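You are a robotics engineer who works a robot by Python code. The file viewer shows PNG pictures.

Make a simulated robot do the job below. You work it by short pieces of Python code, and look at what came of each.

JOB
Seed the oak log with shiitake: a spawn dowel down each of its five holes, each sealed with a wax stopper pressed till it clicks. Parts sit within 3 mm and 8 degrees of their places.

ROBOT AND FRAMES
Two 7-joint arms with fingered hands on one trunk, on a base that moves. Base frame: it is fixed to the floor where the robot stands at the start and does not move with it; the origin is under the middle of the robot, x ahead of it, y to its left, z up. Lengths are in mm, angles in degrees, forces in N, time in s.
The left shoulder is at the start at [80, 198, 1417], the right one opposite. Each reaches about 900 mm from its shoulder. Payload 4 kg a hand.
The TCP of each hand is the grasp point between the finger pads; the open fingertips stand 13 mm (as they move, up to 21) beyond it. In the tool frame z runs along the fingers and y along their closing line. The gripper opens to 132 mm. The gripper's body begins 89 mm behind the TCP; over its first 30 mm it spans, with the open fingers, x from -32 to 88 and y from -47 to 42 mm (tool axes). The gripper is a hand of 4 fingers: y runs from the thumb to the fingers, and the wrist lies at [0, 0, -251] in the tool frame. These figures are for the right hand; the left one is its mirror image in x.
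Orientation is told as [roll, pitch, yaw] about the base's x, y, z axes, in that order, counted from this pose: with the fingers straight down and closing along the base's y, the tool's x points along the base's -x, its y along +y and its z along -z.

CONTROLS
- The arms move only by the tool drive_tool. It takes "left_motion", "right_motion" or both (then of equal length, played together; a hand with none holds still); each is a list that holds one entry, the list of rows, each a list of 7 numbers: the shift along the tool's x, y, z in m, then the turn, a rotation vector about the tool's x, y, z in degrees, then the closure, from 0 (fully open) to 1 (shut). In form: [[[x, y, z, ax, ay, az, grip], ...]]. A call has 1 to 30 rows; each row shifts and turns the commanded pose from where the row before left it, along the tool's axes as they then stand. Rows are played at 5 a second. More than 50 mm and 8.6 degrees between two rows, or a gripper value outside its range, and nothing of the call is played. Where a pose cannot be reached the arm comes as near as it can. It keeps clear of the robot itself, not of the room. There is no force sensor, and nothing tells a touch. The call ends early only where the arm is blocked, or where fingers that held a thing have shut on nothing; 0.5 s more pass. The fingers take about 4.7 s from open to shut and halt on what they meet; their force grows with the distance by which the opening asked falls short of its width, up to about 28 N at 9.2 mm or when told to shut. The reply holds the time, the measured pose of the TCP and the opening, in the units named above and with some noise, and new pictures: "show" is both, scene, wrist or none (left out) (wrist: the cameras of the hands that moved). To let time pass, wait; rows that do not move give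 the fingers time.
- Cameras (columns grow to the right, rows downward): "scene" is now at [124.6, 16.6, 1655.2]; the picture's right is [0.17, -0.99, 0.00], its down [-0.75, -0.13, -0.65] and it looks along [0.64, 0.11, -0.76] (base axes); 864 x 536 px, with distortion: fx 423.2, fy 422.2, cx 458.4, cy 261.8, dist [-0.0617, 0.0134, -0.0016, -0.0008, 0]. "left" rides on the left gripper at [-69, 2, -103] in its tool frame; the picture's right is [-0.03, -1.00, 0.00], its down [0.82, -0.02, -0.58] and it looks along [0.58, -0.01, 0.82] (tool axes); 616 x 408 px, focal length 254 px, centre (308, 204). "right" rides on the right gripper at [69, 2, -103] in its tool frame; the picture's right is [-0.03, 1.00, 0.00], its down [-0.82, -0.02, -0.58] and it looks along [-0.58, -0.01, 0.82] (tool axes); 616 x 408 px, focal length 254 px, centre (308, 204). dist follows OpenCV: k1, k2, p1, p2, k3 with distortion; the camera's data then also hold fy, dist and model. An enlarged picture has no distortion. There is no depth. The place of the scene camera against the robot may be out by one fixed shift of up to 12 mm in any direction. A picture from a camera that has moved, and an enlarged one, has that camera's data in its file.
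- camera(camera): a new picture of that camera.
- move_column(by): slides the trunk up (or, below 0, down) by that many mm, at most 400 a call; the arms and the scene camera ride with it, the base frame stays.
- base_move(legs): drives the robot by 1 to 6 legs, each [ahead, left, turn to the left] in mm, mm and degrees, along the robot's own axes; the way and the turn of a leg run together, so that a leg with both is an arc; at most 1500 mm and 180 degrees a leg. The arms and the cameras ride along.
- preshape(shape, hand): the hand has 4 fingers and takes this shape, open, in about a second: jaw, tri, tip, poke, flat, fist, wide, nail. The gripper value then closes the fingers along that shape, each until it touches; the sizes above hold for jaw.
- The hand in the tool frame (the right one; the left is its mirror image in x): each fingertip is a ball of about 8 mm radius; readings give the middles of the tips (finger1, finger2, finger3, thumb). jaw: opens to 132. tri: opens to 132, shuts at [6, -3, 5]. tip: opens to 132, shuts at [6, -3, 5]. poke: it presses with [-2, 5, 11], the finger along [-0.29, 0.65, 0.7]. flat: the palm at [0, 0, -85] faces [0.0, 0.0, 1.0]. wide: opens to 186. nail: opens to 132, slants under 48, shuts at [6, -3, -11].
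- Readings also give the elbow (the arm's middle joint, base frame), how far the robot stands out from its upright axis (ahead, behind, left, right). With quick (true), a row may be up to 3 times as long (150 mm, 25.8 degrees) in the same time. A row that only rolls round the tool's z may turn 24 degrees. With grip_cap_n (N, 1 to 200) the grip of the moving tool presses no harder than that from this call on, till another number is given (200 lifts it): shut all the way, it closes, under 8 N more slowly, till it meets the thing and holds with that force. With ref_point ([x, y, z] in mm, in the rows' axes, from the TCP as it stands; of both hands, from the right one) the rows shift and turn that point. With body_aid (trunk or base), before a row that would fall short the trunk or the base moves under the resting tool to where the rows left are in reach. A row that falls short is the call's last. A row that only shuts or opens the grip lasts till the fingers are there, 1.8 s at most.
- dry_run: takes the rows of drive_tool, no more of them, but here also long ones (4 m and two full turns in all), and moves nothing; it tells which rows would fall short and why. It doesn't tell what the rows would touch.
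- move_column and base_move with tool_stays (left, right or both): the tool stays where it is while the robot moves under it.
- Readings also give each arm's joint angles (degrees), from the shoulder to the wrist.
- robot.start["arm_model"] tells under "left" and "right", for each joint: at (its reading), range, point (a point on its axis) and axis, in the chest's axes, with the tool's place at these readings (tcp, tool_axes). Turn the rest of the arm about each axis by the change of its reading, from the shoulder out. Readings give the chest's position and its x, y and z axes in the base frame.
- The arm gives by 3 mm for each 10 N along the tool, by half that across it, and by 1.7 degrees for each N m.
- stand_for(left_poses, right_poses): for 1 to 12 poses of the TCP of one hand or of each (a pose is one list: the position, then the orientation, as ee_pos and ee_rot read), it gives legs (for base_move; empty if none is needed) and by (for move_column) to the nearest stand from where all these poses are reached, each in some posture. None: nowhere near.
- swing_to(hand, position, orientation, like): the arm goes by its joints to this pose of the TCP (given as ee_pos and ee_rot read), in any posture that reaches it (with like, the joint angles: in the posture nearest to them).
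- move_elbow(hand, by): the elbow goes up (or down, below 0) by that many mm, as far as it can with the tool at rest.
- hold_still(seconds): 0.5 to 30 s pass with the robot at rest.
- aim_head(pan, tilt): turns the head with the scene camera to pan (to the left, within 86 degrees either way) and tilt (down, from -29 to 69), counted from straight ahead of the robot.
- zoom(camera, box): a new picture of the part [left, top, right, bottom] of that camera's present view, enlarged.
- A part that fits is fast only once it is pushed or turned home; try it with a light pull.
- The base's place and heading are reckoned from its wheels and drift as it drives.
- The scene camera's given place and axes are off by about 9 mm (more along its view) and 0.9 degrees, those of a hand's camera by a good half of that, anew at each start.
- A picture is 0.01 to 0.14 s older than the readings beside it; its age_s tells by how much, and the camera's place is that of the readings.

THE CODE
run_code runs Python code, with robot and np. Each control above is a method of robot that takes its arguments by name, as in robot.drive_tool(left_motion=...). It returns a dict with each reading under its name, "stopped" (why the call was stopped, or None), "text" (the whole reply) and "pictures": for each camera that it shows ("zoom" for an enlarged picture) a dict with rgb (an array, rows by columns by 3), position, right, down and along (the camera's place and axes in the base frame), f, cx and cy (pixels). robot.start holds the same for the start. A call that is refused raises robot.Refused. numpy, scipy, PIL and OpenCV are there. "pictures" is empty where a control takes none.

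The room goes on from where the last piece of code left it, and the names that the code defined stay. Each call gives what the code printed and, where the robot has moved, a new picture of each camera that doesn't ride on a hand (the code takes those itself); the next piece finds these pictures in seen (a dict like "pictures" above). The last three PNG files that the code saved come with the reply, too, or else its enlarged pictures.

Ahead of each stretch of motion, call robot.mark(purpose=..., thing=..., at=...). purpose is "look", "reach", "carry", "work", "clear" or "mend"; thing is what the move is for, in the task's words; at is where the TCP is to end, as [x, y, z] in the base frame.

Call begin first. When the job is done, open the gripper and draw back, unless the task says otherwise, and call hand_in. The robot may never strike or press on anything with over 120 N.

Request:
begin()

```text
The code runs in /workdir/runs/start0.
t: 0.0
left_ee_pos: [391.9, 240.9, 987.0]
left_ee_rot: [0.0, 0.0, 0.0]
left_gripper_width: 131.9
left_shape: jaw
left_fingertips: [[-18.0, 74.0, 4.6], [18.0, 74.1, 4.7], [18.0, -73.8, 4.8], [-18.1, -73.7, 5.0]]
left_joint angles: [7.7, -39.0, 71.4, 78.5, 56.9, -143.9, 139.1]
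left_elbow: [93.9, 197.9, 1162.4]
right_ee_pos: [449.0, -92.5, 986.6]
right_ee_rot: [0.0, 0.0, 0.1]
right_gripper_width: 132.0
right_shape: jaw
right_fingertips: [[18.4, 74.0, 5.3], [-17.5, 74.4, 5.1], [-18.1, -74.0, 5.5], [17.1, -74.0, 4.6]]
right_joint angles: [-16.0, -10.1, 44.3, 82.8, 109.8, 159.6, 35.8]
right_elbow: [169.8, -174.4, 1132.9]
trunk travel left (down, up): [-826.0, 14.0]
robot x, y, heading: [-0.8, -0.1, -0.0]
stands out: [511.0, 275.0, 323.0, 281.0]
chest position: [1.0, 0.2, 1416.6]
chest axes: [[1.0, 0.0, -0.0015], [0.0, 1.0, -0.0003], [0.0015, 0.0003, 1.0]]
head pan, tilt: [9.9, 49.6]
at 0 s; pictures: scene
```

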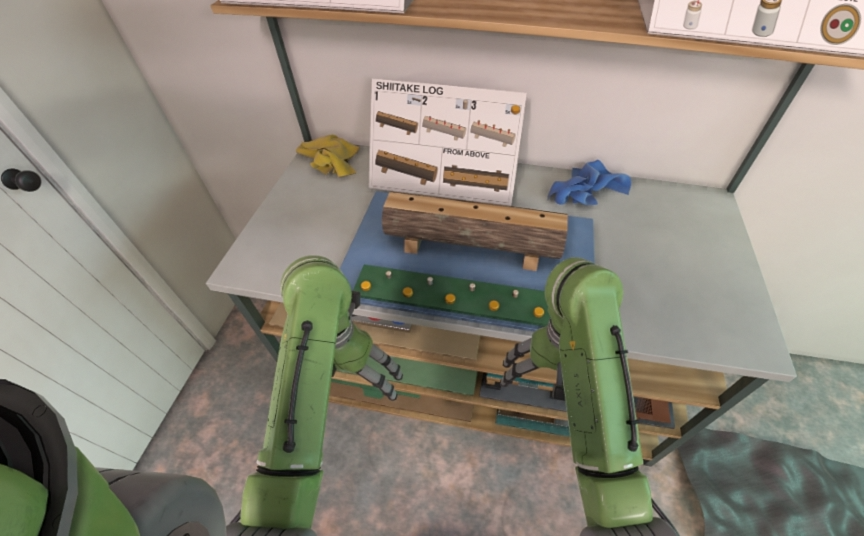

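```python
from PIL import Image
import json
print({k:v for k,v in robot.start.items() if k not in('pictures','text')})
p=robot.start['pictures']['scene']; print({k:v for k,v in p.items() if k!='rgb'})
Z={}
for n,b in dict(sheet=[360,70,540,210],log=[370,175,580,285],rack=[345,245,565,340]).items():
    r=robot.zoom(camera='scene',box=b)
    Z[n]=r['pictures']['zoom']
    print({k:v for k,v in Z[n].items() if k!='rgb'},Z[n]['rgb'].shape)
    Image.fromarray(Z[n]['rgb']).save(n+'.png')
```

```text
{'stopped': None, 't': 0.0, 'left_ee_pos': [391.9, 240.9, 987.0], 'left_ee_rot': [0.0, 0.0, 0.0], 'left_gripper_width': 131.9, 'left_shape': 'jaw', 'left_fingertips': [[-18.0, 74.0, 4.6], [18.0, 74.1, 4.7], [18.0, -73.8, 4.8], [-18.1, -73.7, 5.0]], 'left_joint angles': [7.7, -39.0, 71.4, 78.5, 56.9, -143.9, 139.1], 'left_elbow': [93.9, 197.9, 1162.4], 'right_ee_pos': [449.0, -92.5, 986.6], 'right_ee_rot': [0.0, 0.0, 0.1], 'right_gripper_width': 132.0, 'right_shape': 'jaw', 'right_fingertips': [[18.4, 74.0, 5.3], [-17.5, 74.4, 5.1], [-18.1, -74.0, 5.5], [17.1, -74.0, 4.6]], 'right_joint angles': [-16.0, -10.1, 44.3, 82.8, 109.8, 159.6, 35.8], 'right_elbow': [169.8, -174.4, 1132.9], 'trunk travel left (down, up)': [-826.0, 14.0], 'robot x, y, heading': [-0.8, -0.1, -0.0], 'stands out': [511.0, 275.0, 323.0, 281.0], 'chest position': [1.0, 0.2, 1416.6], 'chest axes': [[1.0, 0.0, -0.0015], [0.0, 1.0, -0.0003], [0.0015, 0.0003, 1.0]], 'head pan, tilt': [9.9, 49.6], 'arm_model': {'left': {'at': [7.72, -39.01, 71.44, 78.46, 56.86, -143.87, 139.14], 'range': [[-107.0, 107.0], [-66.0, 124.0], [-26.0, 95.0], [2.0, 147.0], [-164.0, 164.0], [-164.0, 164.0], [-172.0, 172.0]], 'point': [[77.7, 197.1, 100.4], [77.9, 197.1, 0.3], [-26.7, 182.9, -130.3], [92.9, 199.2, -252.6], [196.0, 213.1, -251.3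], [388.0, 239.1, -177.0], [388.2, 239.2, -247.0]], 'axis': [[-0.0015, -0.0003, 1.0], [0.1343, -0.9909, -0.0001], [0.1343, -0.9909, -0.0001], [0.1343, -0.9909, -0.0001], [-0.9252, -0.1254, -0.3581], [-0.6565, -0.5668, 0.4978], [-0.0027, -0.0011, 1.0]], 'slides': [False, False, False, False, False, False, False], 'tcp': [388.7, 239.4, -428.3], 'tool_axes': [[-1.0, 0.0003, -0.0027], [0.0004, 1.0, 0.0011], [0.0027, 0.0011, -1.0]]}, 'right': {'at': [-15.96, -10.13, 44.3, 82.78, 109.79, 159.59, 35.76], 'range': [[-107.0, 107.0], [-66.0, 124.0], [-26.0, 95.0], [2.0, 147.0], [-164.0, 164.0], [-164.0, 164.0], [-172.0, 172.0]], 'point': [[77.7, -198.0, 100.2], [77.9, -198.0, 0.2], [49.7, -206.0, -165.2], [169.3, -171.9, -283.7], [268.6, -143.5, -271.4], [446.3, -92.6, -177.1], [446.5, -92.6, -247.1]], 'axis': [[0.0015, 0.0003, -1.0], [0.275, -0.9615, 0.0001], [0.275, -0.9615, 0.0001], [0.275, -0.9615, 0.0001], [0.8564, 0.245, 0.4545], [0.7038, 0.5061, -0.4985], [0.0022, 0.0004, -1.0]], 'slides': [False, False, False, False, False, False, False], 'tcp': [446.8, -92.5, -428.5], 'tool_axes': [[-1.0, 0.0001, -0.0022], [0.0001, 1.0, 0.0004], [0.0022, 0.0004, -1.0]]}}}
{'position': array([ 124.6,   16.6, 1655.2]), 'right': array([ 1.713e-01, -9.852e-01,  1.000e-04]), 'down': array([-0.7511, -0.1306, -0.6471]), 'along': array([ 0.6376,  0.1108, -0.7624]), 'f': 423.2, 'cx': 458.4, 'cy': 261.8, 'fy': 422.2, 'dist': array([-0.0617,  0.0134, -0.0016, -0.0008,  0.    ]), 'model': 'radial', 'age_s': 0.042}
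{'position': array([ 124.6,   16.6, 1655.2]), 'right': array([ 1.713e-01, -9.852e-01,  1.000e-04]), 'down': array([-0.7511, -0.1306, -0.6471]), 'along': array([ 0.6376,  0.1108, -0.7624]), 'f': 1593.3, 'cx': 463.7, 'cy': 733.2, 'age_s': 0.042} (538, 864, 3)
{'position': array([ 124.6,   16.6, 1655.2]), 'right': array([ 1.713e-01, -9.852e-01,  1.000e-04]), 'down': array([-0.7511, -0.1306, -0.6471]), 'along': array([ 0.6376,  0.1108, -0.7624]), 'f': 1730.6, 'cx': 362.7, 'cy': 399.7, 'age_s': 0.042} (538, 864, 3)
{'position': array([ 124.6,   16.6, 1655.2]), 'right': array([ 1.713e-01, -9.852e-01,  1.000e-04]), 'down': array([-0.7511, -0.1306, -0.6471]), 'along': array([ 0.6376,  0.1108, -0.7624]), 'f': 1650.2, 'cx': 445.0, 'cy': 147.7, 'age_s': 0.042} (538, 864, 3)
at 0 s; pictures: sheet.png, log.png, rack.png
```

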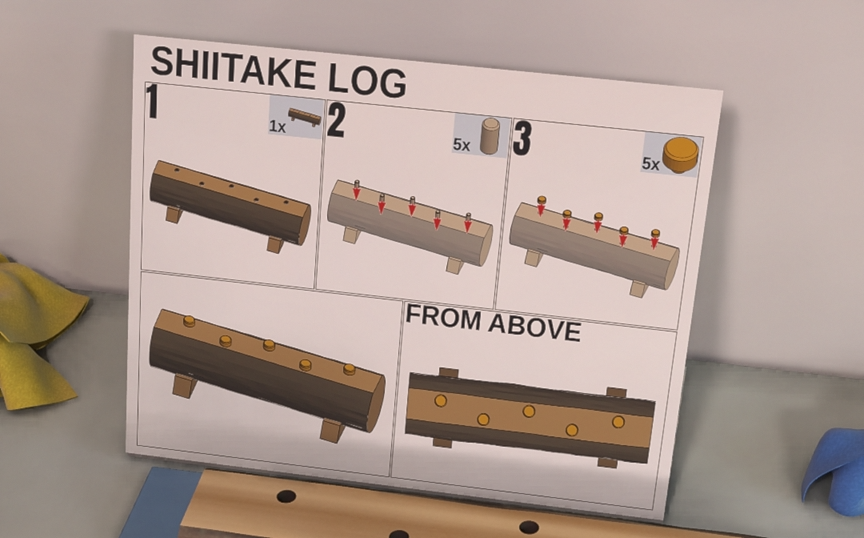

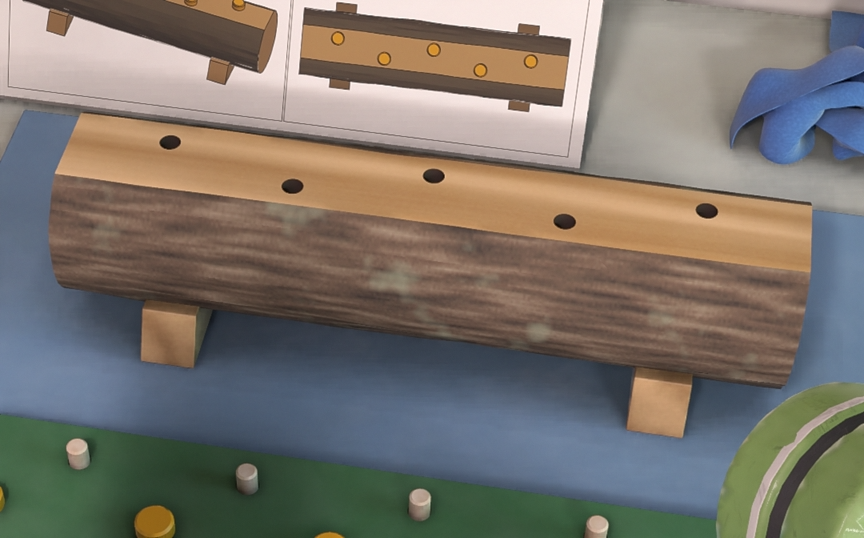

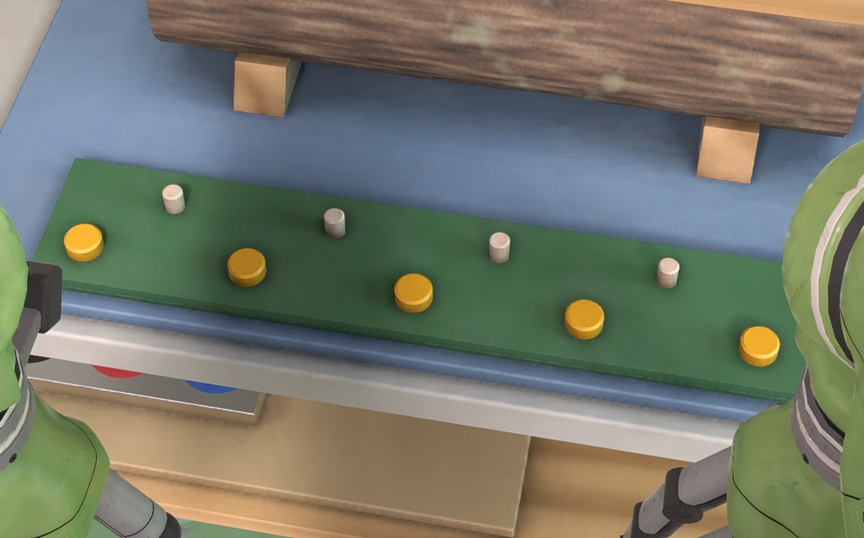

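```python
C={}
for c in ['left','right']:
    r=robot.camera(camera=c)
    C[c]=r['pictures'][c]
    print({k:v for k,v in C[c].items() if k!='rgb'})
    Image.fromarray(C[c]['rgb']).resize((1232,816),Image.LANCZOS).save(c+'.png')
r=robot.zoom(camera='scene',box=[450,90,530,140]); Image.fromarray(r['pictures']['zoom']['rgb']).save('z.png')
```

```text
{'position': array([ 462.3,  241.6, 1089.9]), 'right': array([ 0.0249, -0.9997, -0.0015]), 'down': array([-0.8154, -0.0211,  0.5784]), 'along': array([-0.5783, -0.0132, -0.8157]), 'f': 253.8, 'cx': 308.0, 'cy': 204.0, 'age_s': 0.036}
{'position': array([ 379.2,  -89.1, 1090.3]), 'right': array([ 2.460e-02,  9.997e-01, -1.000e-04]), 'down': array([ 0.8162, -0.0199,  0.5773]), 'along': array([ 0.5771, -0.0142, -0.8165]), 'f': 253.8, 'cx': 308.0, 'cy': 204.0, 'age_s': 0.036}
at 0 s; pictures: left.png, right.png, z.png
```

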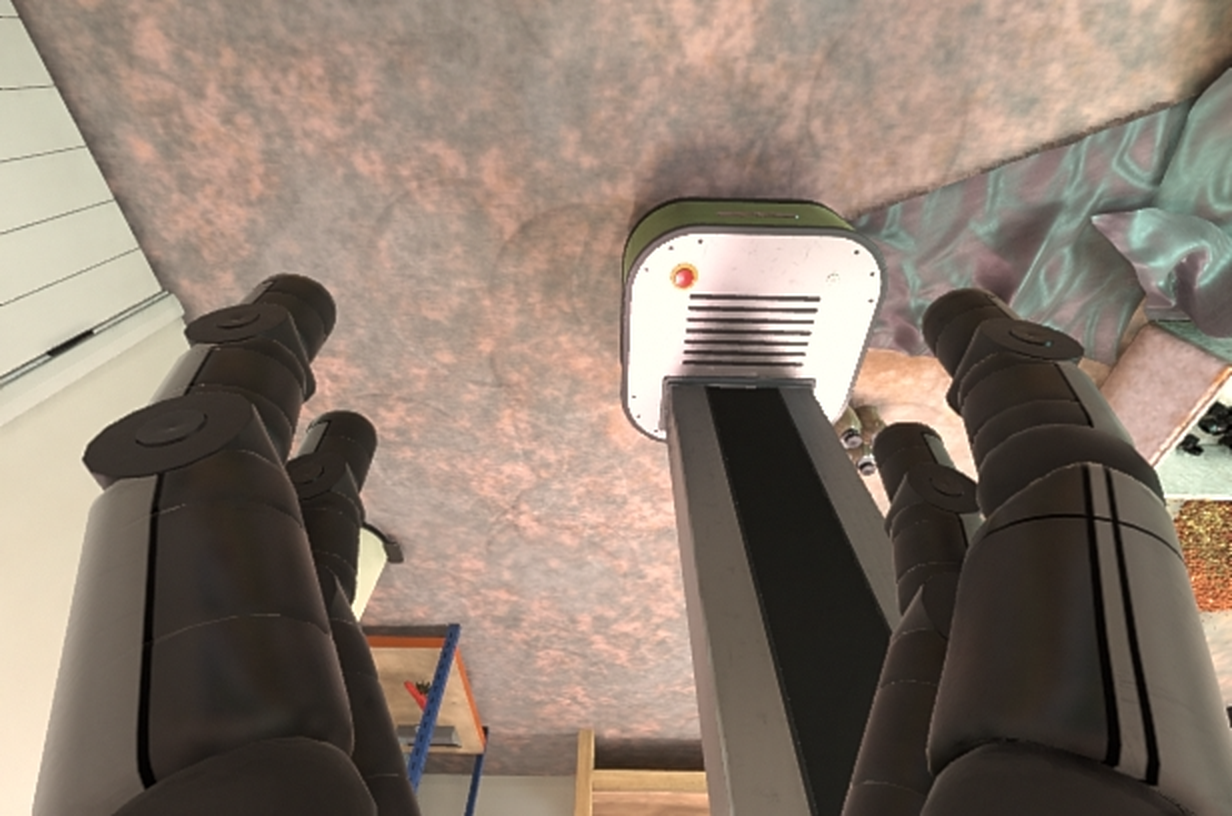

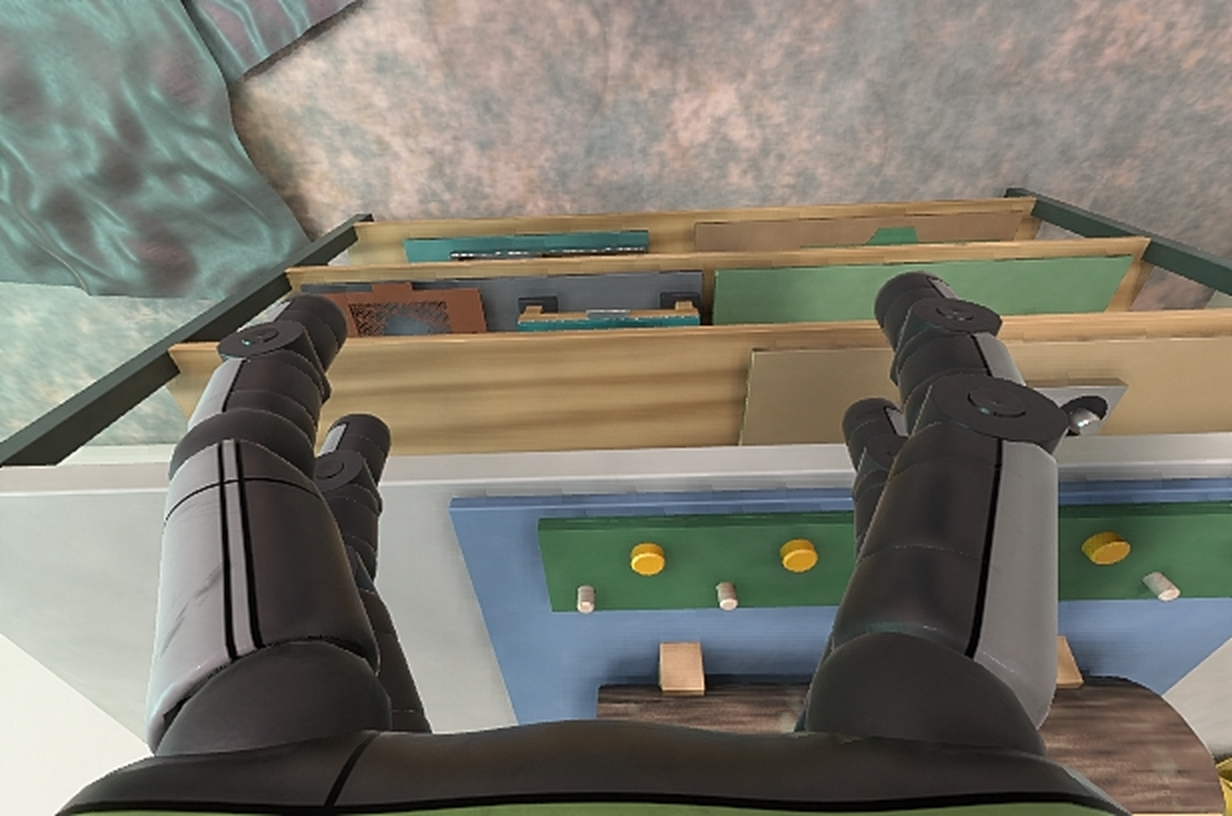

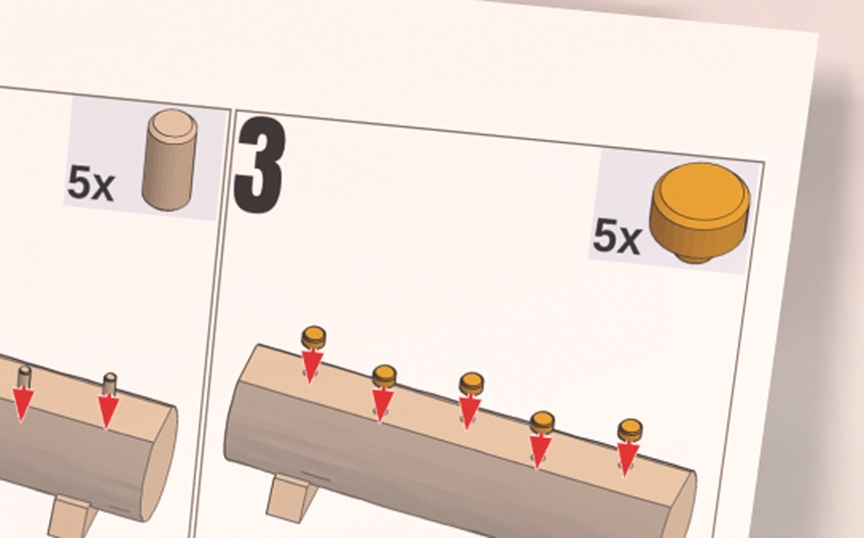

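```python
import cv2
from scipy.spatial.transform import Rotation as Rot
def ray(p,u,v):
    if 'dist' in p and p.get('dist') is not None:
        K=np.array([[p['f'],0,p['cx']],[0,p.get('fy',p['f']),p['cy']],[0,0,1]])
        x,y=cv2.undistortPoints(np.array([[[u,v]]],float),K,np.array(p['dist']))[0,0]
    else:
        x=(u-p['cx'])/p['f'];y=(v-p['cy'])/p['f']
    d=np.array(p['along'])+x*np.array(p['right'])+y*np.array(p['down'])
    return np.array(p['position'],float),d/np.linalg.norm(d)
def atz(p,u,v,z):
    o,d=ray(p,u,v); return o+d*(z-o[2])/d[2]
def tri(rays):
    A=np.zeros((3,3));b=np.zeros(3)
    for o,d in rays:
        M=np.eye(3)-np.outer(d,d);A+=M;b+=M@o
    x=np.linalg.solve(A,b)
    return x,[float(np.linalg.norm(np.cross(x-o,d))) for o,d in rays]
def proj(p,X):
    d=np.array(X,float)-np.array(p['position'])
    z=d@np.array(p['along']);x=d@np.array(p['right'])/z;y=d@np.array(p['down'])/z
    if p.get('dist') is not None:
        k1,k2,p1,p2,k3=p['dist'];r2=x*x+y*y;s=1+k1*r2+k2*r2*r2
        x,y=x*s+2*p1*x*y+p2*(r2+2*x*x),y*s+p1*(r2+2*y*y)+2*p2*x*y
    return np.array([p['cx']+p['f']*x,p['cy']+p.get('fy',p['f'])*y])
def zoom(cam,box,name=None):
    r=robot.zoom(camera=cam,box=[int(round(b)) for b in box]);p=r['pictures']['zoom']
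    if name: Image.fromarray(p['rgb']).save(name+'.png')
    return p
np.set_printoptions(precision=2,suppress=True)
Z['r1']=zoom('right',[270,250,420,350],'a')
Z['s1']=zoom('scene',[480,275,560,330],'b')
Z['s2']=zoom('scene',[485,195,575,275],'c')
for k in['r1','s1','s2']:print({a:v for a,v in Z[k].items() if a!='rgb'},Z[k]['rgb'].shape)
```

```text
{'position': array([ 379.2,  -89.1, 1090.3]), 'right': array([ 0.02,  1.  , -0.  ]), 'down': array([ 0.82, -0.02,  0.58]), 'along': array([ 0.58, -0.01, -0.82]), 'f': 1035.7, 'cx': 157.0, 'cy': -187.7, 'age_s': 0.036} (408, 616, 3)
{'position': array([ 124.6,   16.6, 1655.2]), 'right': array([ 0.17, -0.99,  0.  ]), 'down': array([-0.75, -0.13, -0.65]), 'along': array([ 0.64,  0.11, -0.76]), 'f': 4090.3, 'cx': -166.5, 'cy': -127.9, 'age_s': 0.042} (538, 864, 3)
{'position': array([ 124.6,   16.6, 1655.2]), 'right': array([ 0.17, -0.99,  0.  ]), 'down': array([-0.75, -0.13, -0.65]), 'along': array([ 0.64,  0.11, -0.76]), 'f': 2822.5, 'cx': -48.3, 'cy': 448.7, 'age_s': 0.042} (538, 864, 3)
at 0 s; pictures: a.png, b.png, c.png
```

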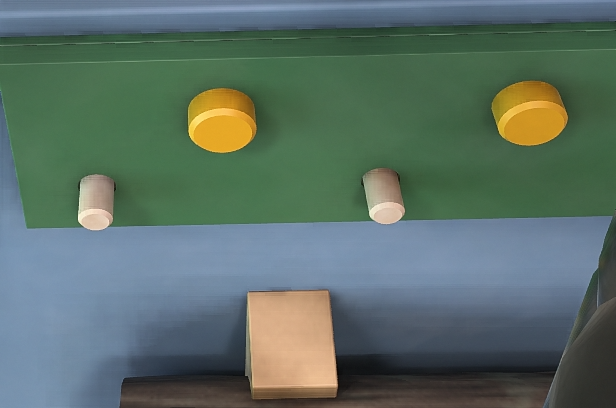

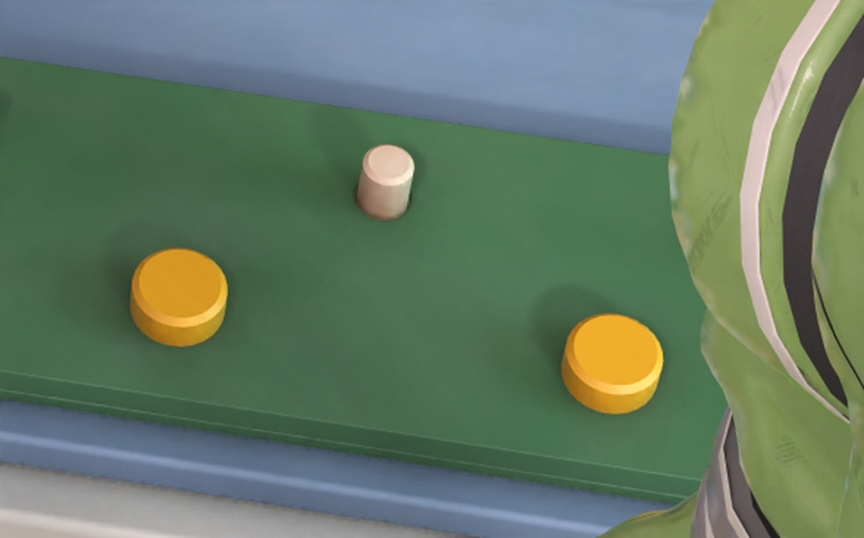

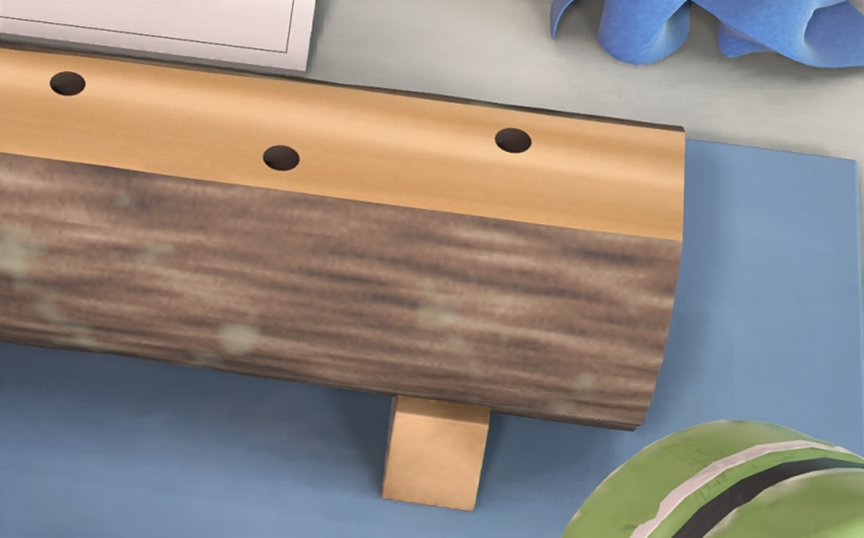

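```python
for n,a,b in [('S5',(223,134),(612,350)),('S4',(532,127),(179.5,284)),('D4',(387,215),(388,162))]:
    print(n,tri([ray(Z['r1'],*a),ray(Z['s1'],*b)]))
print('chock',tri([ray(Z['r1'],248,293),ray(Z['s2'],474,510)]),tri([ray(Z['r1'],329,290),ray(Z['s2'],383,498)]))
print('S2',tri([ray(C['right'],1110/2,550/2),ray(Z['rack'],247,262)]))
print('D1',tri([ray(C['right'],1169/2,592/2),ray(Z['rack'],173,191)]))
```

```text
S5 (array([677.09, -72.07, 861.41]), [1.6296589524914165, 1.6296589524914218])
S4 (array([674.81,  31.02, 863.97]), [1.067885210006726, 1.067885210006815])
D4 (array([715.42, -14.45, 869.16]), [0.10217745515443628, 0.10217745515454338])
chock (array([804.25, -60.66, 846.98]), [0.1362543831939202, 0.13625438319389685]) (array([804.23, -26.57, 846.49]), [0.8285205087582953, 0.8285205087583549])
S2 (array([666.17, 232.05, 870.85]), [6.623598916180324, 6.623598916180307])
D1 (array([704.66, 287.47, 877.72]), [7.1642752820600375, 7.1642752820602515])
at 0 s; pictures: none, as the robot has not moved
```

```python
S0=robot.start['pictures']['scene']
for n,uv,z in [('tab FL',(208,284),840),('tab FR',(795,375),840),('tab BR',(734,192),840),('door floor',(212,348),0),('door floor2',(135,465),0),('sheet BL',(369,187),840),('sheet BR',(512,205),840),('leg R',(650,462),0),('cloth',(690,432),0),('cloth',(705,535),0)]:
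    print(n,atz(S0,*uv,z))
for uv in [(170,142),(292,186),(434,176),(565,221),(707,211)]: print(atz(Z['log'],*uv,950))
for uv in [(173,191),(334,215),(499,239),(668,265)]: print(atz(Z['rack'],*uv,869))
for uv in [(83,237),(246,262),(413,287),(585,314),(760,341)]: print(atz(Z['rack'],*uv,864))
print('base front',atz(C['left'],650/2,232/2,250),atz(C['left'],830/2,232/2,250))
poses=[[715,-115,870,0,0,0],[715,290,870,0,0,0],[675,335,865,0,0,0],[675,-72,865,0,0,0],[875,-55,1000,0,0,0],[875,290,1000,0,0,0]]
print(robot.stand_for(right_poses=poses))
print(robot.stand_for(right_poses=[poses[0],poses[3],poses[4],[875,120,1000,0,0,0]],left_poses=[poses[1],poses[2],poses[5]]))
```

```text
tab FL [628.98 730.31 840.  ]
tab FR [ 615.66 -625.99  840.  ]
tab BR [1222.51 -641.2   840.  ]
door floor [ 821.98 1251.07    0.  ]
door floor2 [ 308.6  1280.96    0.  ]
sheet BL [1049.77  448.3   840.  ]
sheet BR [1042.83   20.65  840.  ]
leg R [ 662.69 -615.88    0.  ]
cloth [ 801.22 -784.66    0.  ]
cloth [ 444.29 -782.07    0.  ]
[897.9  270.65 950.  ]
[872.01 189.34 950.  ]
[895.25 107.09 950.  ]
[869.96  25.85 950.  ]
[892.75 -55.74 950.  ]
[719.4  288.72 869.  ]
[718.08 187.78 869.  ]
[717.21  86.86 869.  ]
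[715.29 -14.15 869.  ]
[679.6  333.95 864.  ]
[678.3  232.78 864.  ]
[677.43 131.72 864.  ]
[675.68  30.04 864.  ]
[674.28 -70.77 864.  ]
base front [219.42 181.4  250.  ] [ 226.84 -111.37  250.  ]
{'stopped': None, 'text': 'legs: [[300.0, 300.0, 0.0], [0.0, 0.0, 15.0]]\nby: 0.0', 'legs': [[300.0, 300.0, 0.0], [0.0, 0.0, 15.0]], 'by': 0.0, 'pictures': {}}
{'stopped': None, 'text': 'legs: [[300.0, 225.0, 0.0]]\nby: -100.0', 'legs': [[300.0, 225.0, 0.0]], 'by': -100.0, 'pictures': {}}
at 0 s; pictures: scene
```

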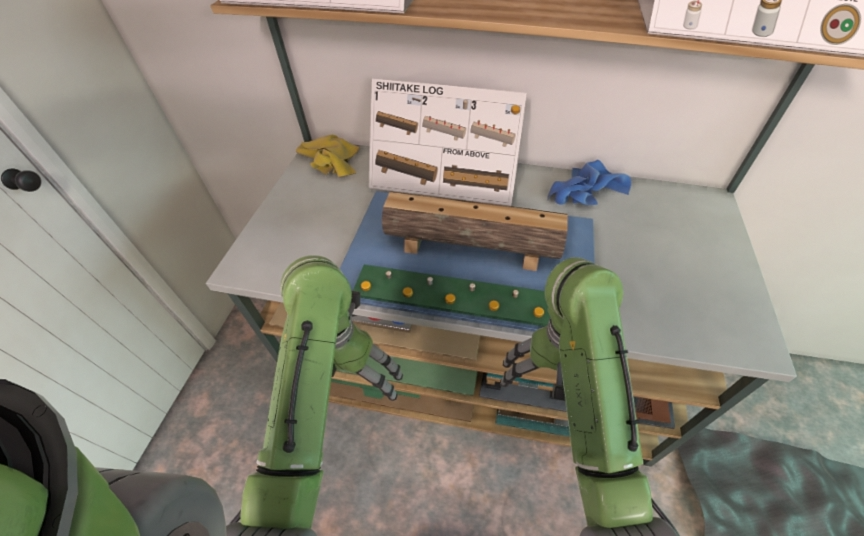

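```python
from scipy.optimize import least_squares
AM=robot.start['arm_model']['right']
def fk(q,M=AM):
    T=np.eye(4);pts=[]
    for i in range(7):
        pts.append((T@np.r_[M['point'][i],1])[:3])
        a=np.array(M['axis'][i]);a=a/np.linalg.norm(a);p=np.array(M['point'][i])
        R=Rot.from_rotvec(a*np.radians(q[i]-M['at'][i])).as_matrix()
        A=np.eye(4);A[:3,:3]=R;A[:3,3]=p-R@p;T=T@A
    return (T@np.r_[M['tcp'],1])[:3],T[:3,:3]@np.array(M['tool_axes']).T,pts
R0=np.diag([-1.,1,-1])
def Rof(rpy): return Rot.from_euler('xyz',rpy,degrees=True).as_matrix()@R0
lo,hi=np.array(AM['range']).T
def ik(P,R,q0=AM['at'],m=4):
    def f(q):
        p,r,_=fk(q);return np.r_[p-P,300*Rot.from_matrix(r@R.T).as_rotvec(),0.002*(q-q0)]
    s=least_squares(f,np.clip(q0,lo+m+.1,hi-m-.1),bounds=(lo+m,hi-m));return s.x,np.linalg.norm(s.fun[:6])
for b in [(280,300,0),(280,300,-60)]:
    print(b)
    for P in [[715,-115,865],[715,290,865],[715,290,1000],[680,335,865],[680,335,950],[675,-72,865],[675,130,865],[675,130,1000],[895,-55,990],[897,271,990],[897,271,940],[895,107,990]]:
        q,e=ik(np.array(P)-np.array([b[0],b[1],1416.6+b[2]]),R0);print(P,q.round(0),round(e,1))
```

```text
(280, 300, 0)
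[715, -115, 865] [ 31.   1.  26.  70. 139. 120.  18.] 0.0
[715, 290, 865] [-28.  -0.  23.  76. 138. 122.  76.] 0.0
[715, 290, 1000] [-28.  -7.  47.  77. 109. 160.  47.] 0.0
[680, 335, 865] [-36.  -1.  23.  77. 138. 122.  84.] 0.0
[680, 335, 950] [-36.  -2.  30.  85. 120. 148.  66.] 0.0
[675, -72, 865] [ 29. -11.  29.  81. 137. 123.  19.] 0.0
[675, 130, 865] [ -5. -18.  28.  91. 136. 125.  51.] 0.0
[675, 130, 1000] [ -5. -31.  61.  87. 109. 160.  24.] 0.0
[895, -55, 990] [ 16.  35.  19.  49. 134. 129.  28.] 0.0
[897, 271, 990] [-17.  38.  15.  49. 134. 128.  62.] 0.0
[897, 271, 940] [-17.  39.  10.  44. 142. 115.  69.] 0.0
[895, 107, 990] [ -1.  29.  22.  55. 130. 135.  40.] 0.0
(280, 300, -60)
[715, -115, 865] [ 31.  -2.  34.  74. 130. 135.   8.] 0.0
[715, 290, 865] [-28.  -2.  28.  82. 127. 139.  65.] 0.0
[715, 290, 1000] [-28. -17.  77.  56. 109. 160.  47.] 0.0
[680, 335, 865] [-36.  -2.  27.  84. 126. 140.  72.] 0.0
[680, 335, 950] [-36. -11.  55.  74. 109. 160.  55.] 0.0
[675, -72, 865] [ 29. -14.  38.  84. 127. 139.   8.] 0.0
[675, 130, 865] [ -5. -20.  34.  96. 124. 143.  39.] 0.0
[675, 130, 1000] [ -5. -44.  90.  71. 109. 160.  24.] 0.0
[895, -55, 990] [ 16.  35.  25.  50. 124. 143.  17.] 0.0
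[897, 271, 990] [-17.  38.  20.  52. 124. 143.  51.] 0.0
[897, 271, 940] [-17.  38.  16.  50. 133. 130.  60.] 0.0
[895, 107, 990] [ -1.  29.  30.  55. 118. 150.  29.] 0.0
at 0 s; pictures: none, as the robot has not moved
```

```python
o,d=ray(S0,213,12);print('shelf corner',o+d*(730-o[1])/d[1])
robot.mark(purpose='reach',thing='spawn dowel',at=[729,207,987])
r=robot.base_move(legs=[[280,300,0]])
print(r['text'])
S1=r['pictures']['scene']
r=robot.preshape(shape='tri',hand='right');print(r['text'])
r=robot.camera(camera='right');H1=r['pictures']['right']
Image.fromarray(H1['rgb']).resize((1232,816),Image.LANCZOS).save('h.png')
```

```text
shelf corner [1031.51  730.   1321.03]
t: 3.8
left_ee_pos: [667.9, 543.1, 986.8]
left_ee_rot: [0.0, 0.2, 0.5]
left_gripper_width: 131.9
left_shape: jaw
left_fingertips: [[-18.0, 74.0, 4.6], [18.0, 74.1, 4.7], [18.0, -73.8, 4.8], [-18.1, -73.7, 5.0]]
left_joint angles: [7.7, -36.2, 67.2, 82.2, 61.0, -149.0, 143.2]
left_elbow: [370.5, 501.8, 1151.6]
right_ee_pos: [729.6, 212.7, 986.1]
right_ee_rot: [-0.1, 0.2, 0.6]
right_gripper_width: 132.0
right_shape: jaw
right_fingertips: [[18.4, 74.0, 5.3], [-17.5, 74.4, 5.1], [-18.1, -74.0, 5.5], [17.1, -74.0, 4.6]]
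right_joint angles: [-16.0, -11.9, 48.1, 80.2, 110.8, 158.4, 36.8]
right_elbow: [451.0, 126.1, 1133.6]
trunk travel left (down, up): [-823.0, 17.0]
robot x, y, heading: [279.6, 297.8, 0.7]
stands out: [512.0, 275.0, 324.0, 280.0]
chest position: [281.6, 299.5, 1412.3]
chest axes: [[0.9999, 0.0102, -0.0025], [-0.0102, 0.9999, -0.0011], [0.0025, 0.0011, 1.0]]
head pan, tilt: [9.9, 49.6]
t: 4.7
left_ee_pos: [666.8, 542.2, 988.0]
left_ee_rot: [0.0, 0.2, 0.5]
left_gripper_width: 131.9
left_shape: jaw
left_fingertips: [[-18.0, 74.0, 4.6], [18.0, 74.1, 4.7], [18.0, -73.8, 4.8], [-18.1, -73.7, 5.0]]
left_joint angles: [7.7, -36.3, 67.2, 82.2, 61.0, -149.0, 143.2]
left_elbow: [370.5, 501.8, 1151.6]
right_ee_pos: [728.9, 211.1, 987.0]
right_ee_rot: [0.0, 0.1, 0.6]
right_gripper_width: 132.0
right_shape: tri
right_fingertips: [[18.4, 74.0, 5.3], [-17.5, 74.4, 5.1], [-18.1, -74.0, 5.5], [17.1, -74.0, 4.6]]
right_joint angles: [-16.0, -11.8, 48.1, 80.3, 110.9, 158.4, 36.8]
right_elbow: [451.0, 126.1, 1133.6]
trunk travel left (down, up): [-823.0, 17.0]
robot x, y, heading: [279.5, 297.8, 0.7]
stands out: [511.0, 275.0, 323.0, 281.0]
chest position: [279.1, 298.9, 1412.9]
chest axes: [[0.9999, 0.0101, -0.0013], [-0.0101, 0.9999, -0.0002], [0.0013, 0.0002, 1.0]]
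head pan, tilt: [9.9, 49.6]
at 5 s; pictures: scene, h.png
```

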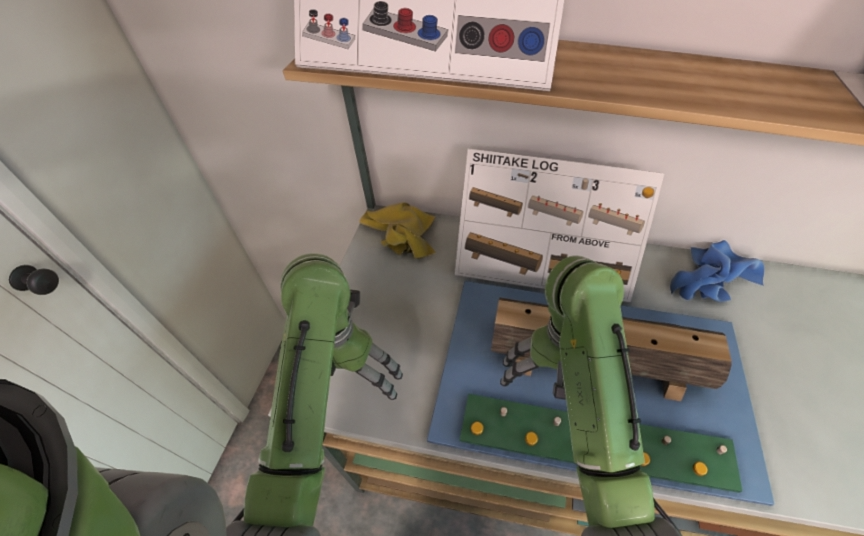

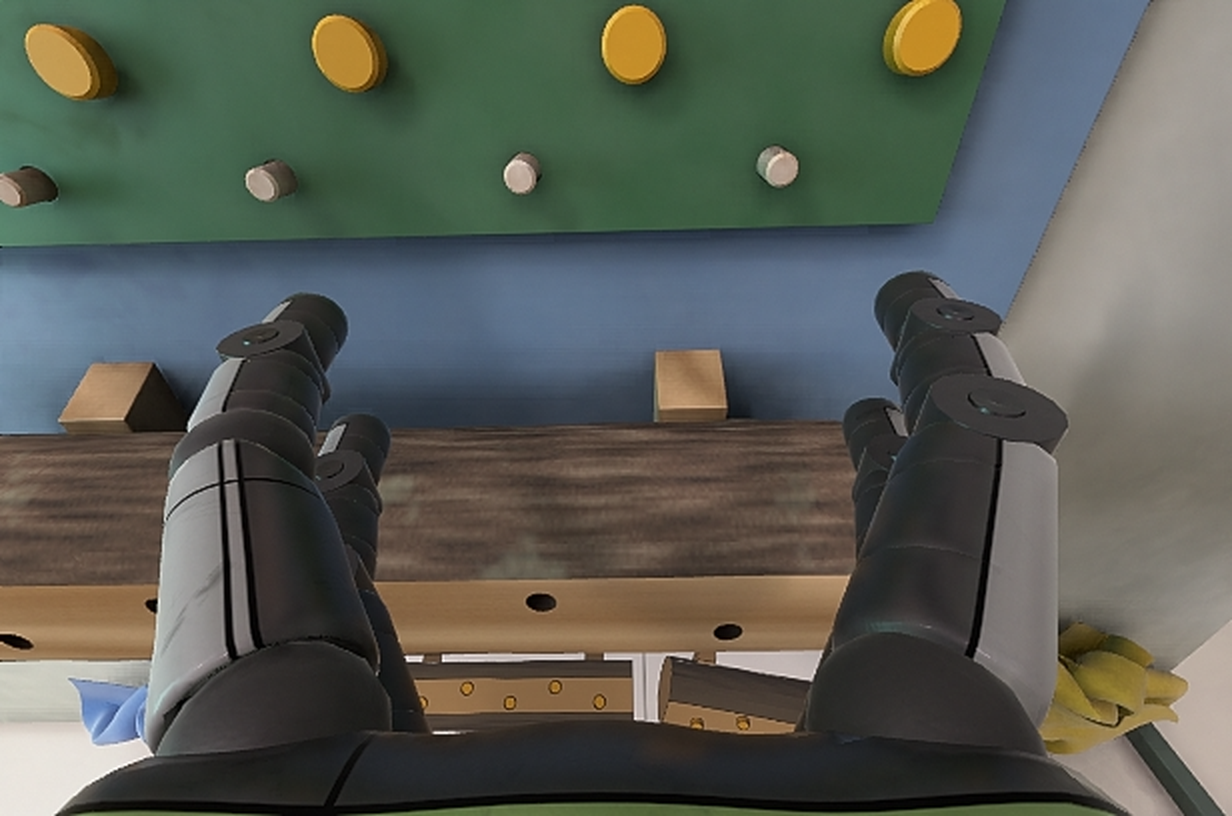

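```python
S1=robot.camera(camera='scene')['pictures']['scene']
def zat(cam,uv,w=None):
    W,H=(864,536) if cam=='scene' else (616,408)
    w=w or W/6; h=w*H/W
    l=min(max(uv[0]-w/2,0),W-w);t=min(max(uv[1]-h/2,0),H-h)
    return zoom(cam,[l,t,l+w,t+h])
hv=dict(S1=(922,36),S2=(633,45),S3=(349,53),S4=(70,62),D1=(778,166),D2=(522,174),D3=(270,181),D4=(28,187),H1=(727,632),H2=(541,602))
sv=dict(S1=(477,428),S2=(532,438),S5=(701,468),D1=(504,411),D2=(557,421),D4=(667,439),D5=(722,449),H1=(528,311),H4=(654,342),H5=(695,338))
V={}
for k,uv in hv.items(): V['h1',k]=zat('right',np.array(uv)/2)
for k,uv in sv.items(): V['s1',k]=zat('scene',uv,100)
def sheet(ps,name,cols=4,w=400):
    ims=[cv2.resize(p['rgb'] if isinstance(p,dict) else p,(w,int(w*408/616)),interpolation=cv2.INTER_AREA) for p in ps]
    while len(ims)%cols: ims.append(np.zeros_like(ims[0]))
    Image.fromarray(np.vstack([np.hstack(ims[i:i+cols]) for i in range(0,len(ims),cols)])).save(name+'.png')
sheet([V['h1',k] for k in hv],'a');sheet([V['s1',k] for k in sv],'b')
for k in hv:
    if k in sv: print(k,tri([ray(H1,*(np.array(hv[k])/2)),ray(S1,*sv[k])]))
print({a:v for a,v in V['h1','S2'].items() if a!='rgb'})
print([ (V['h1',k]['position'],V['h1',k]['f'],V['h1',k]['cx'],V['h1',k]['cy']) for k in hv])
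```

```text
S1 (array([662.26, 326.07, 866.78]), [7.152876879858676, 7.1528768798588525])
S2 (array([660.45, 224.18, 881.05]), [6.968255414035773, 6.968255414035872])
D1 (array([704.54, 281.7 , 863.66]), [6.415008659271281, 6.4150086592714555])
D2 (array([691.96, 186.22, 907.8 ]), [5.999311117202234, 5.999311117202269])
D4 (array([697.27,  -5.73, 891.13]), [0.14313853472124133, 0.14313853472110827])
H1 (array([884.59, 263.19, 955.13]), [2.254687329577559, 2.2546873295775227])
{'position': array([ 658.7,  212.1, 1091. ]), 'right': array([ 0.02,  1.  , -0.  ]), 'down': array([ 0.82, -0.01,  0.58]), 'along': array([ 0.58, -0.01, -0.82]), 'f': 1518.1, 'cx': 257.2, 'cy': 1220.0, 'age_s': 0.027}
[(array([ 658.7,  212.1, 1091. ]), 1523.1, -610.0, 1224.0), (array([ 658.7,  212.1, 1091. ]), 1518.1, 257.2, 1220.0), (array([ 658.7,  212.1, 1091. ]), 1518.1, 1106.4, 1220.0), (array([ 658.7,  212.1, 1091. ]), 1518.1, 1842.0, 1220.0), (array([ 658.7,  212.1, 1091. ]), 1523.1, -178.0, 930.0), (array([ 658.7,  212.1, 1091. ]), 1523.1, 590.0, 906.0), (array([ 658.7,  212.1, 1091. ]), 1523.1, 1346.0, 888.0), (array([ 658.7,  212.1, 1091. ]), 1518.1, 1842.0, 861.9), (array([ 658.7,  212.1, 1091. ]), 1518.1, -23.9, -465.8), (array([ 658.7,  212.1, 1091. ]), 1518.1, 532.3, -376.1)]
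at 5 s; pictures: a.png, b.png
```

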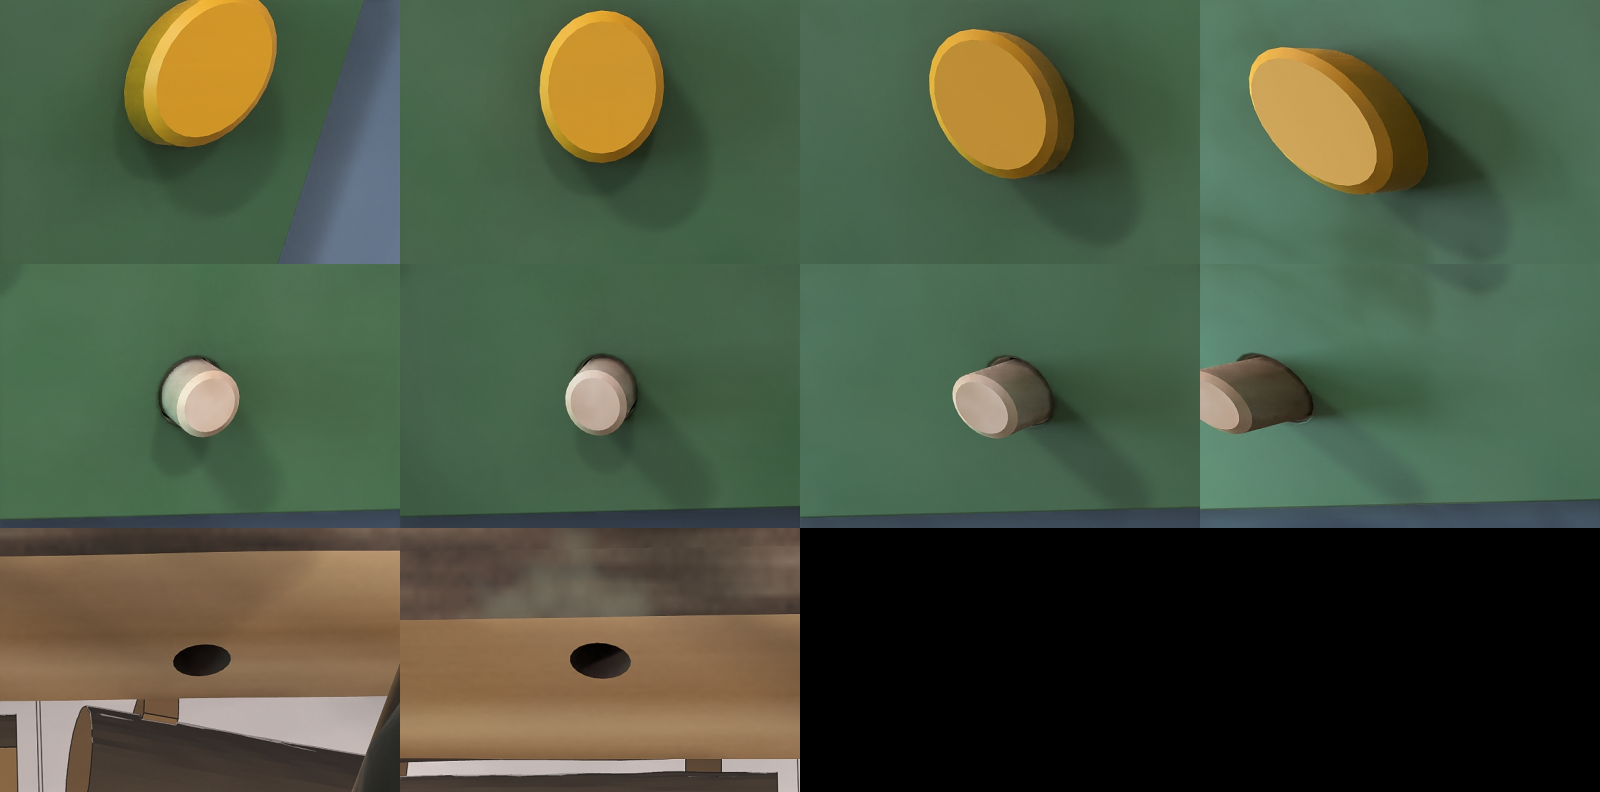

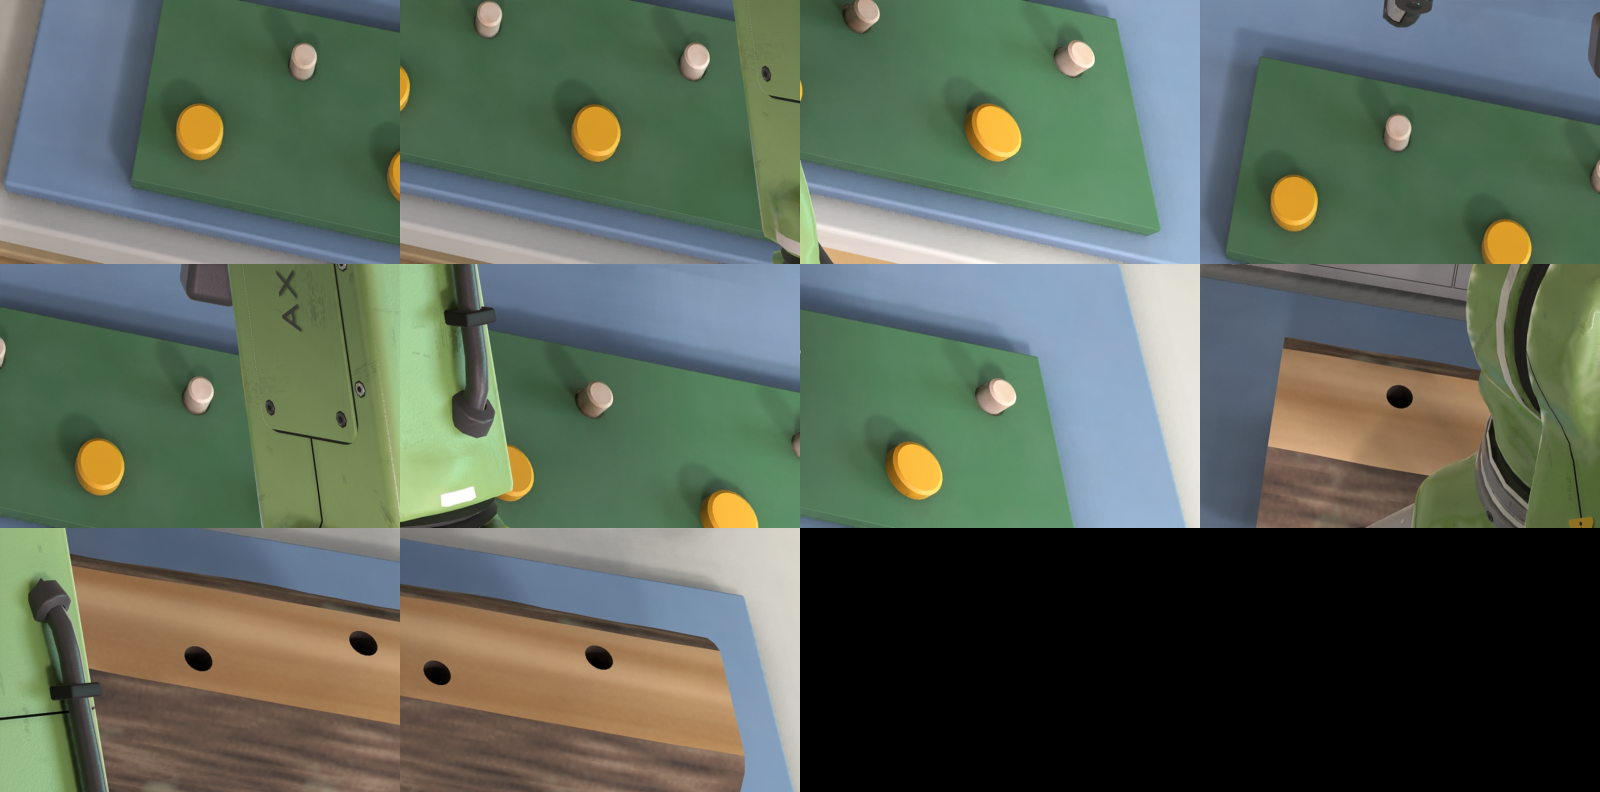

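```python
from scipy import ndimage as ndi
def projN(p,X):
    d=np.asarray(X,float)-p['position'];z=d@p['along']
    return np.stack([p['cx']+p['f']*(d@p['right'])/z,p['cy']+p['f']*(d@p['down'])/z],-1)
def outline(p,kind,uv,up=3):
    im=p['rgb'].astype(np.float32)
    im=cv2.GaussianBlur(im,(0,0),0.7)
    im=cv2.resize(im,None,fx=up,fy=up,interpolation=cv2.INTER_LINEAR)
    R,G,B=im[...,0],im[...,1],im[...,2]
    if kind=='H':
        u,v=(np.array(uv)*up).astype(int);w=int(p['f']*14/np.linalg.norm(p['position']-atz(p,*uv,950))*up)
        loc=R[max(v-w,0):v+w,max(u-w,0):u+w]
        m=R<0.62*np.percentile(loc,65)
    else: m=(R-G)>(0.04*G if kind=='S' else -0.08*G)
    m=ndi.binary_opening(m,iterations=2)
    L,n=ndi.label(m)
    u,v=(np.array(uv)*up).astype(int);u=np.clip(u,0,m.shape[1]-1);v=np.clip(v,0,m.shape[0]-1)
    if L[v,u]==0:
        yy,xx=np.nonzero(m);i=np.argmin((yy-v)**2+(xx-u)**2);v,u=yy[i],xx[i]
    mm=(L==L[v,u]).astype(np.uint8)
    c=max(cv2.findContours(mm,cv2.RETR_EXTERNAL,cv2.CHAIN_APPROX_NONE)[0],key=len)[:,0].astype(float)
    return (c+0.5)/up   # pixel-edge coordinates
OB=[]  # view,key,pic,contour
def add(view,key,p,uv):
    c=outline(p,key[0],uv);H,W=p['rgb'].shape[:2]
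    if c[:,0].min()<1 or c[:,1].min()<1 or c[:,0].max()>W-1 or c[:,1].max()>H-1: print('cut',view,key);return
    OB.append((view,key,p,c))
for k in hv:
    p=V['h1',k];o,d=ray(H1,*(np.array(hv[k])/2));add('h1',k,p,projN(p,o+200*d))
for k in sv:
    p=V['s1',k];o,d=ray(S1,*sv[k]);add('s1',k,p,projN(p,o+800*d))
for i,uv in enumerate([(170,142),(292,186),(434,176),(565,221),(707,211)]): add('s0','H%d'%(i+1),Z['log'],uv)
for i,uv in enumerate([(173,191),(334,215),(499,239),(668,265)]): add('s0','D%d'%(i+1),Z['rack'],uv)
for i,uv in enumerate([(83,237),(246,262),(413,287),(585,314),(760,341)]): add('s0','S%d'%(i+1),Z['rack'],uv)
for k,uv in dict(S5=(223,134),S4=(532,127),D4=(387,215),D5=(96,218)).items(): add('h0',k,Z['r1'],uv)
def crop(p,c,extra=[],s=200):
    m=(c.min(0)+c.max(0))/2;w=(c.max(0)-c.min(0)).max()*0.7
    k=s/(2*w);A=np.array([[k,0,s/2-k*(m[0]-.5)],[0,k,s/2-k*(m[1]-.5)]])
    im=cv2.warpAffine(p['rgb'],A,(s,s),flags=cv2.INTER_CUBIC)
    for pts,col in [(c[::4],(255,0,0))]+[(e,(0,255,255)) for e in extra]:
        for q in (pts-m)*k+s/2:
            if 0<=q[0]<s-.5 and 0<=q[1]<s-.5: im[int(round(q[1])),int(round(q[0]))]=col
    return im
def grid(ims,name,cols=8):
    ims=list(ims)
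    while len(ims)%cols: ims.append(np.zeros_like(ims[0]))
    Image.fromarray(np.vstack([np.hstack(ims[i:i+cols]) for i in range(0,len(ims),cols)])).save(name+'.png')
grid([crop(o[2],o[3]) for o in OB],'a');print([(o[0],o[1]) for o in OB])
FT=[zat('right',np.array(uv)/2) for uv in [(915,305),(875,430),(355,445),(310,325)]]
sheet(FT,'b',2,616)
```

```text
cut h1 S1
cut h1 D4
[('h1', 'S2'), ('h1', 'S3'), ('h1', 'S4'), ('h1', 'D1'), ('h1', 'D2'), ('h1', 'D3'), ('h1', 'H1'), ('h1', 'H2'), ('s1', 'S1'), ('s1', 'S2'), ('s1', 'S5'), ('s1', 'D1'), ('s1', 'D2'), ('s1', 'D4'), ('s1', 'D5'), ('s1', 'H1'), ('s1', 'H4'), ('s1', 'H5'), ('s0', 'H1'), ('s0', 'H2'), ('s0', 'H3'), ('s0', 'H4'), ('s0', 'H5'), ('s0', 'D1'), ('s0', 'D2'), ('s0', 'D3'), ('s0', 'D4'), ('s0', 'S1'), ('s0', 'S2'), ('s0', 'S3'), ('s0', 'S4'), ('s0', 'S5'), ('h0', 'S5'), ('h0', 'S4'), ('h0', 'D4'), ('h0', 'D5')]
at 5 s; pictures: a.png, b.png
```

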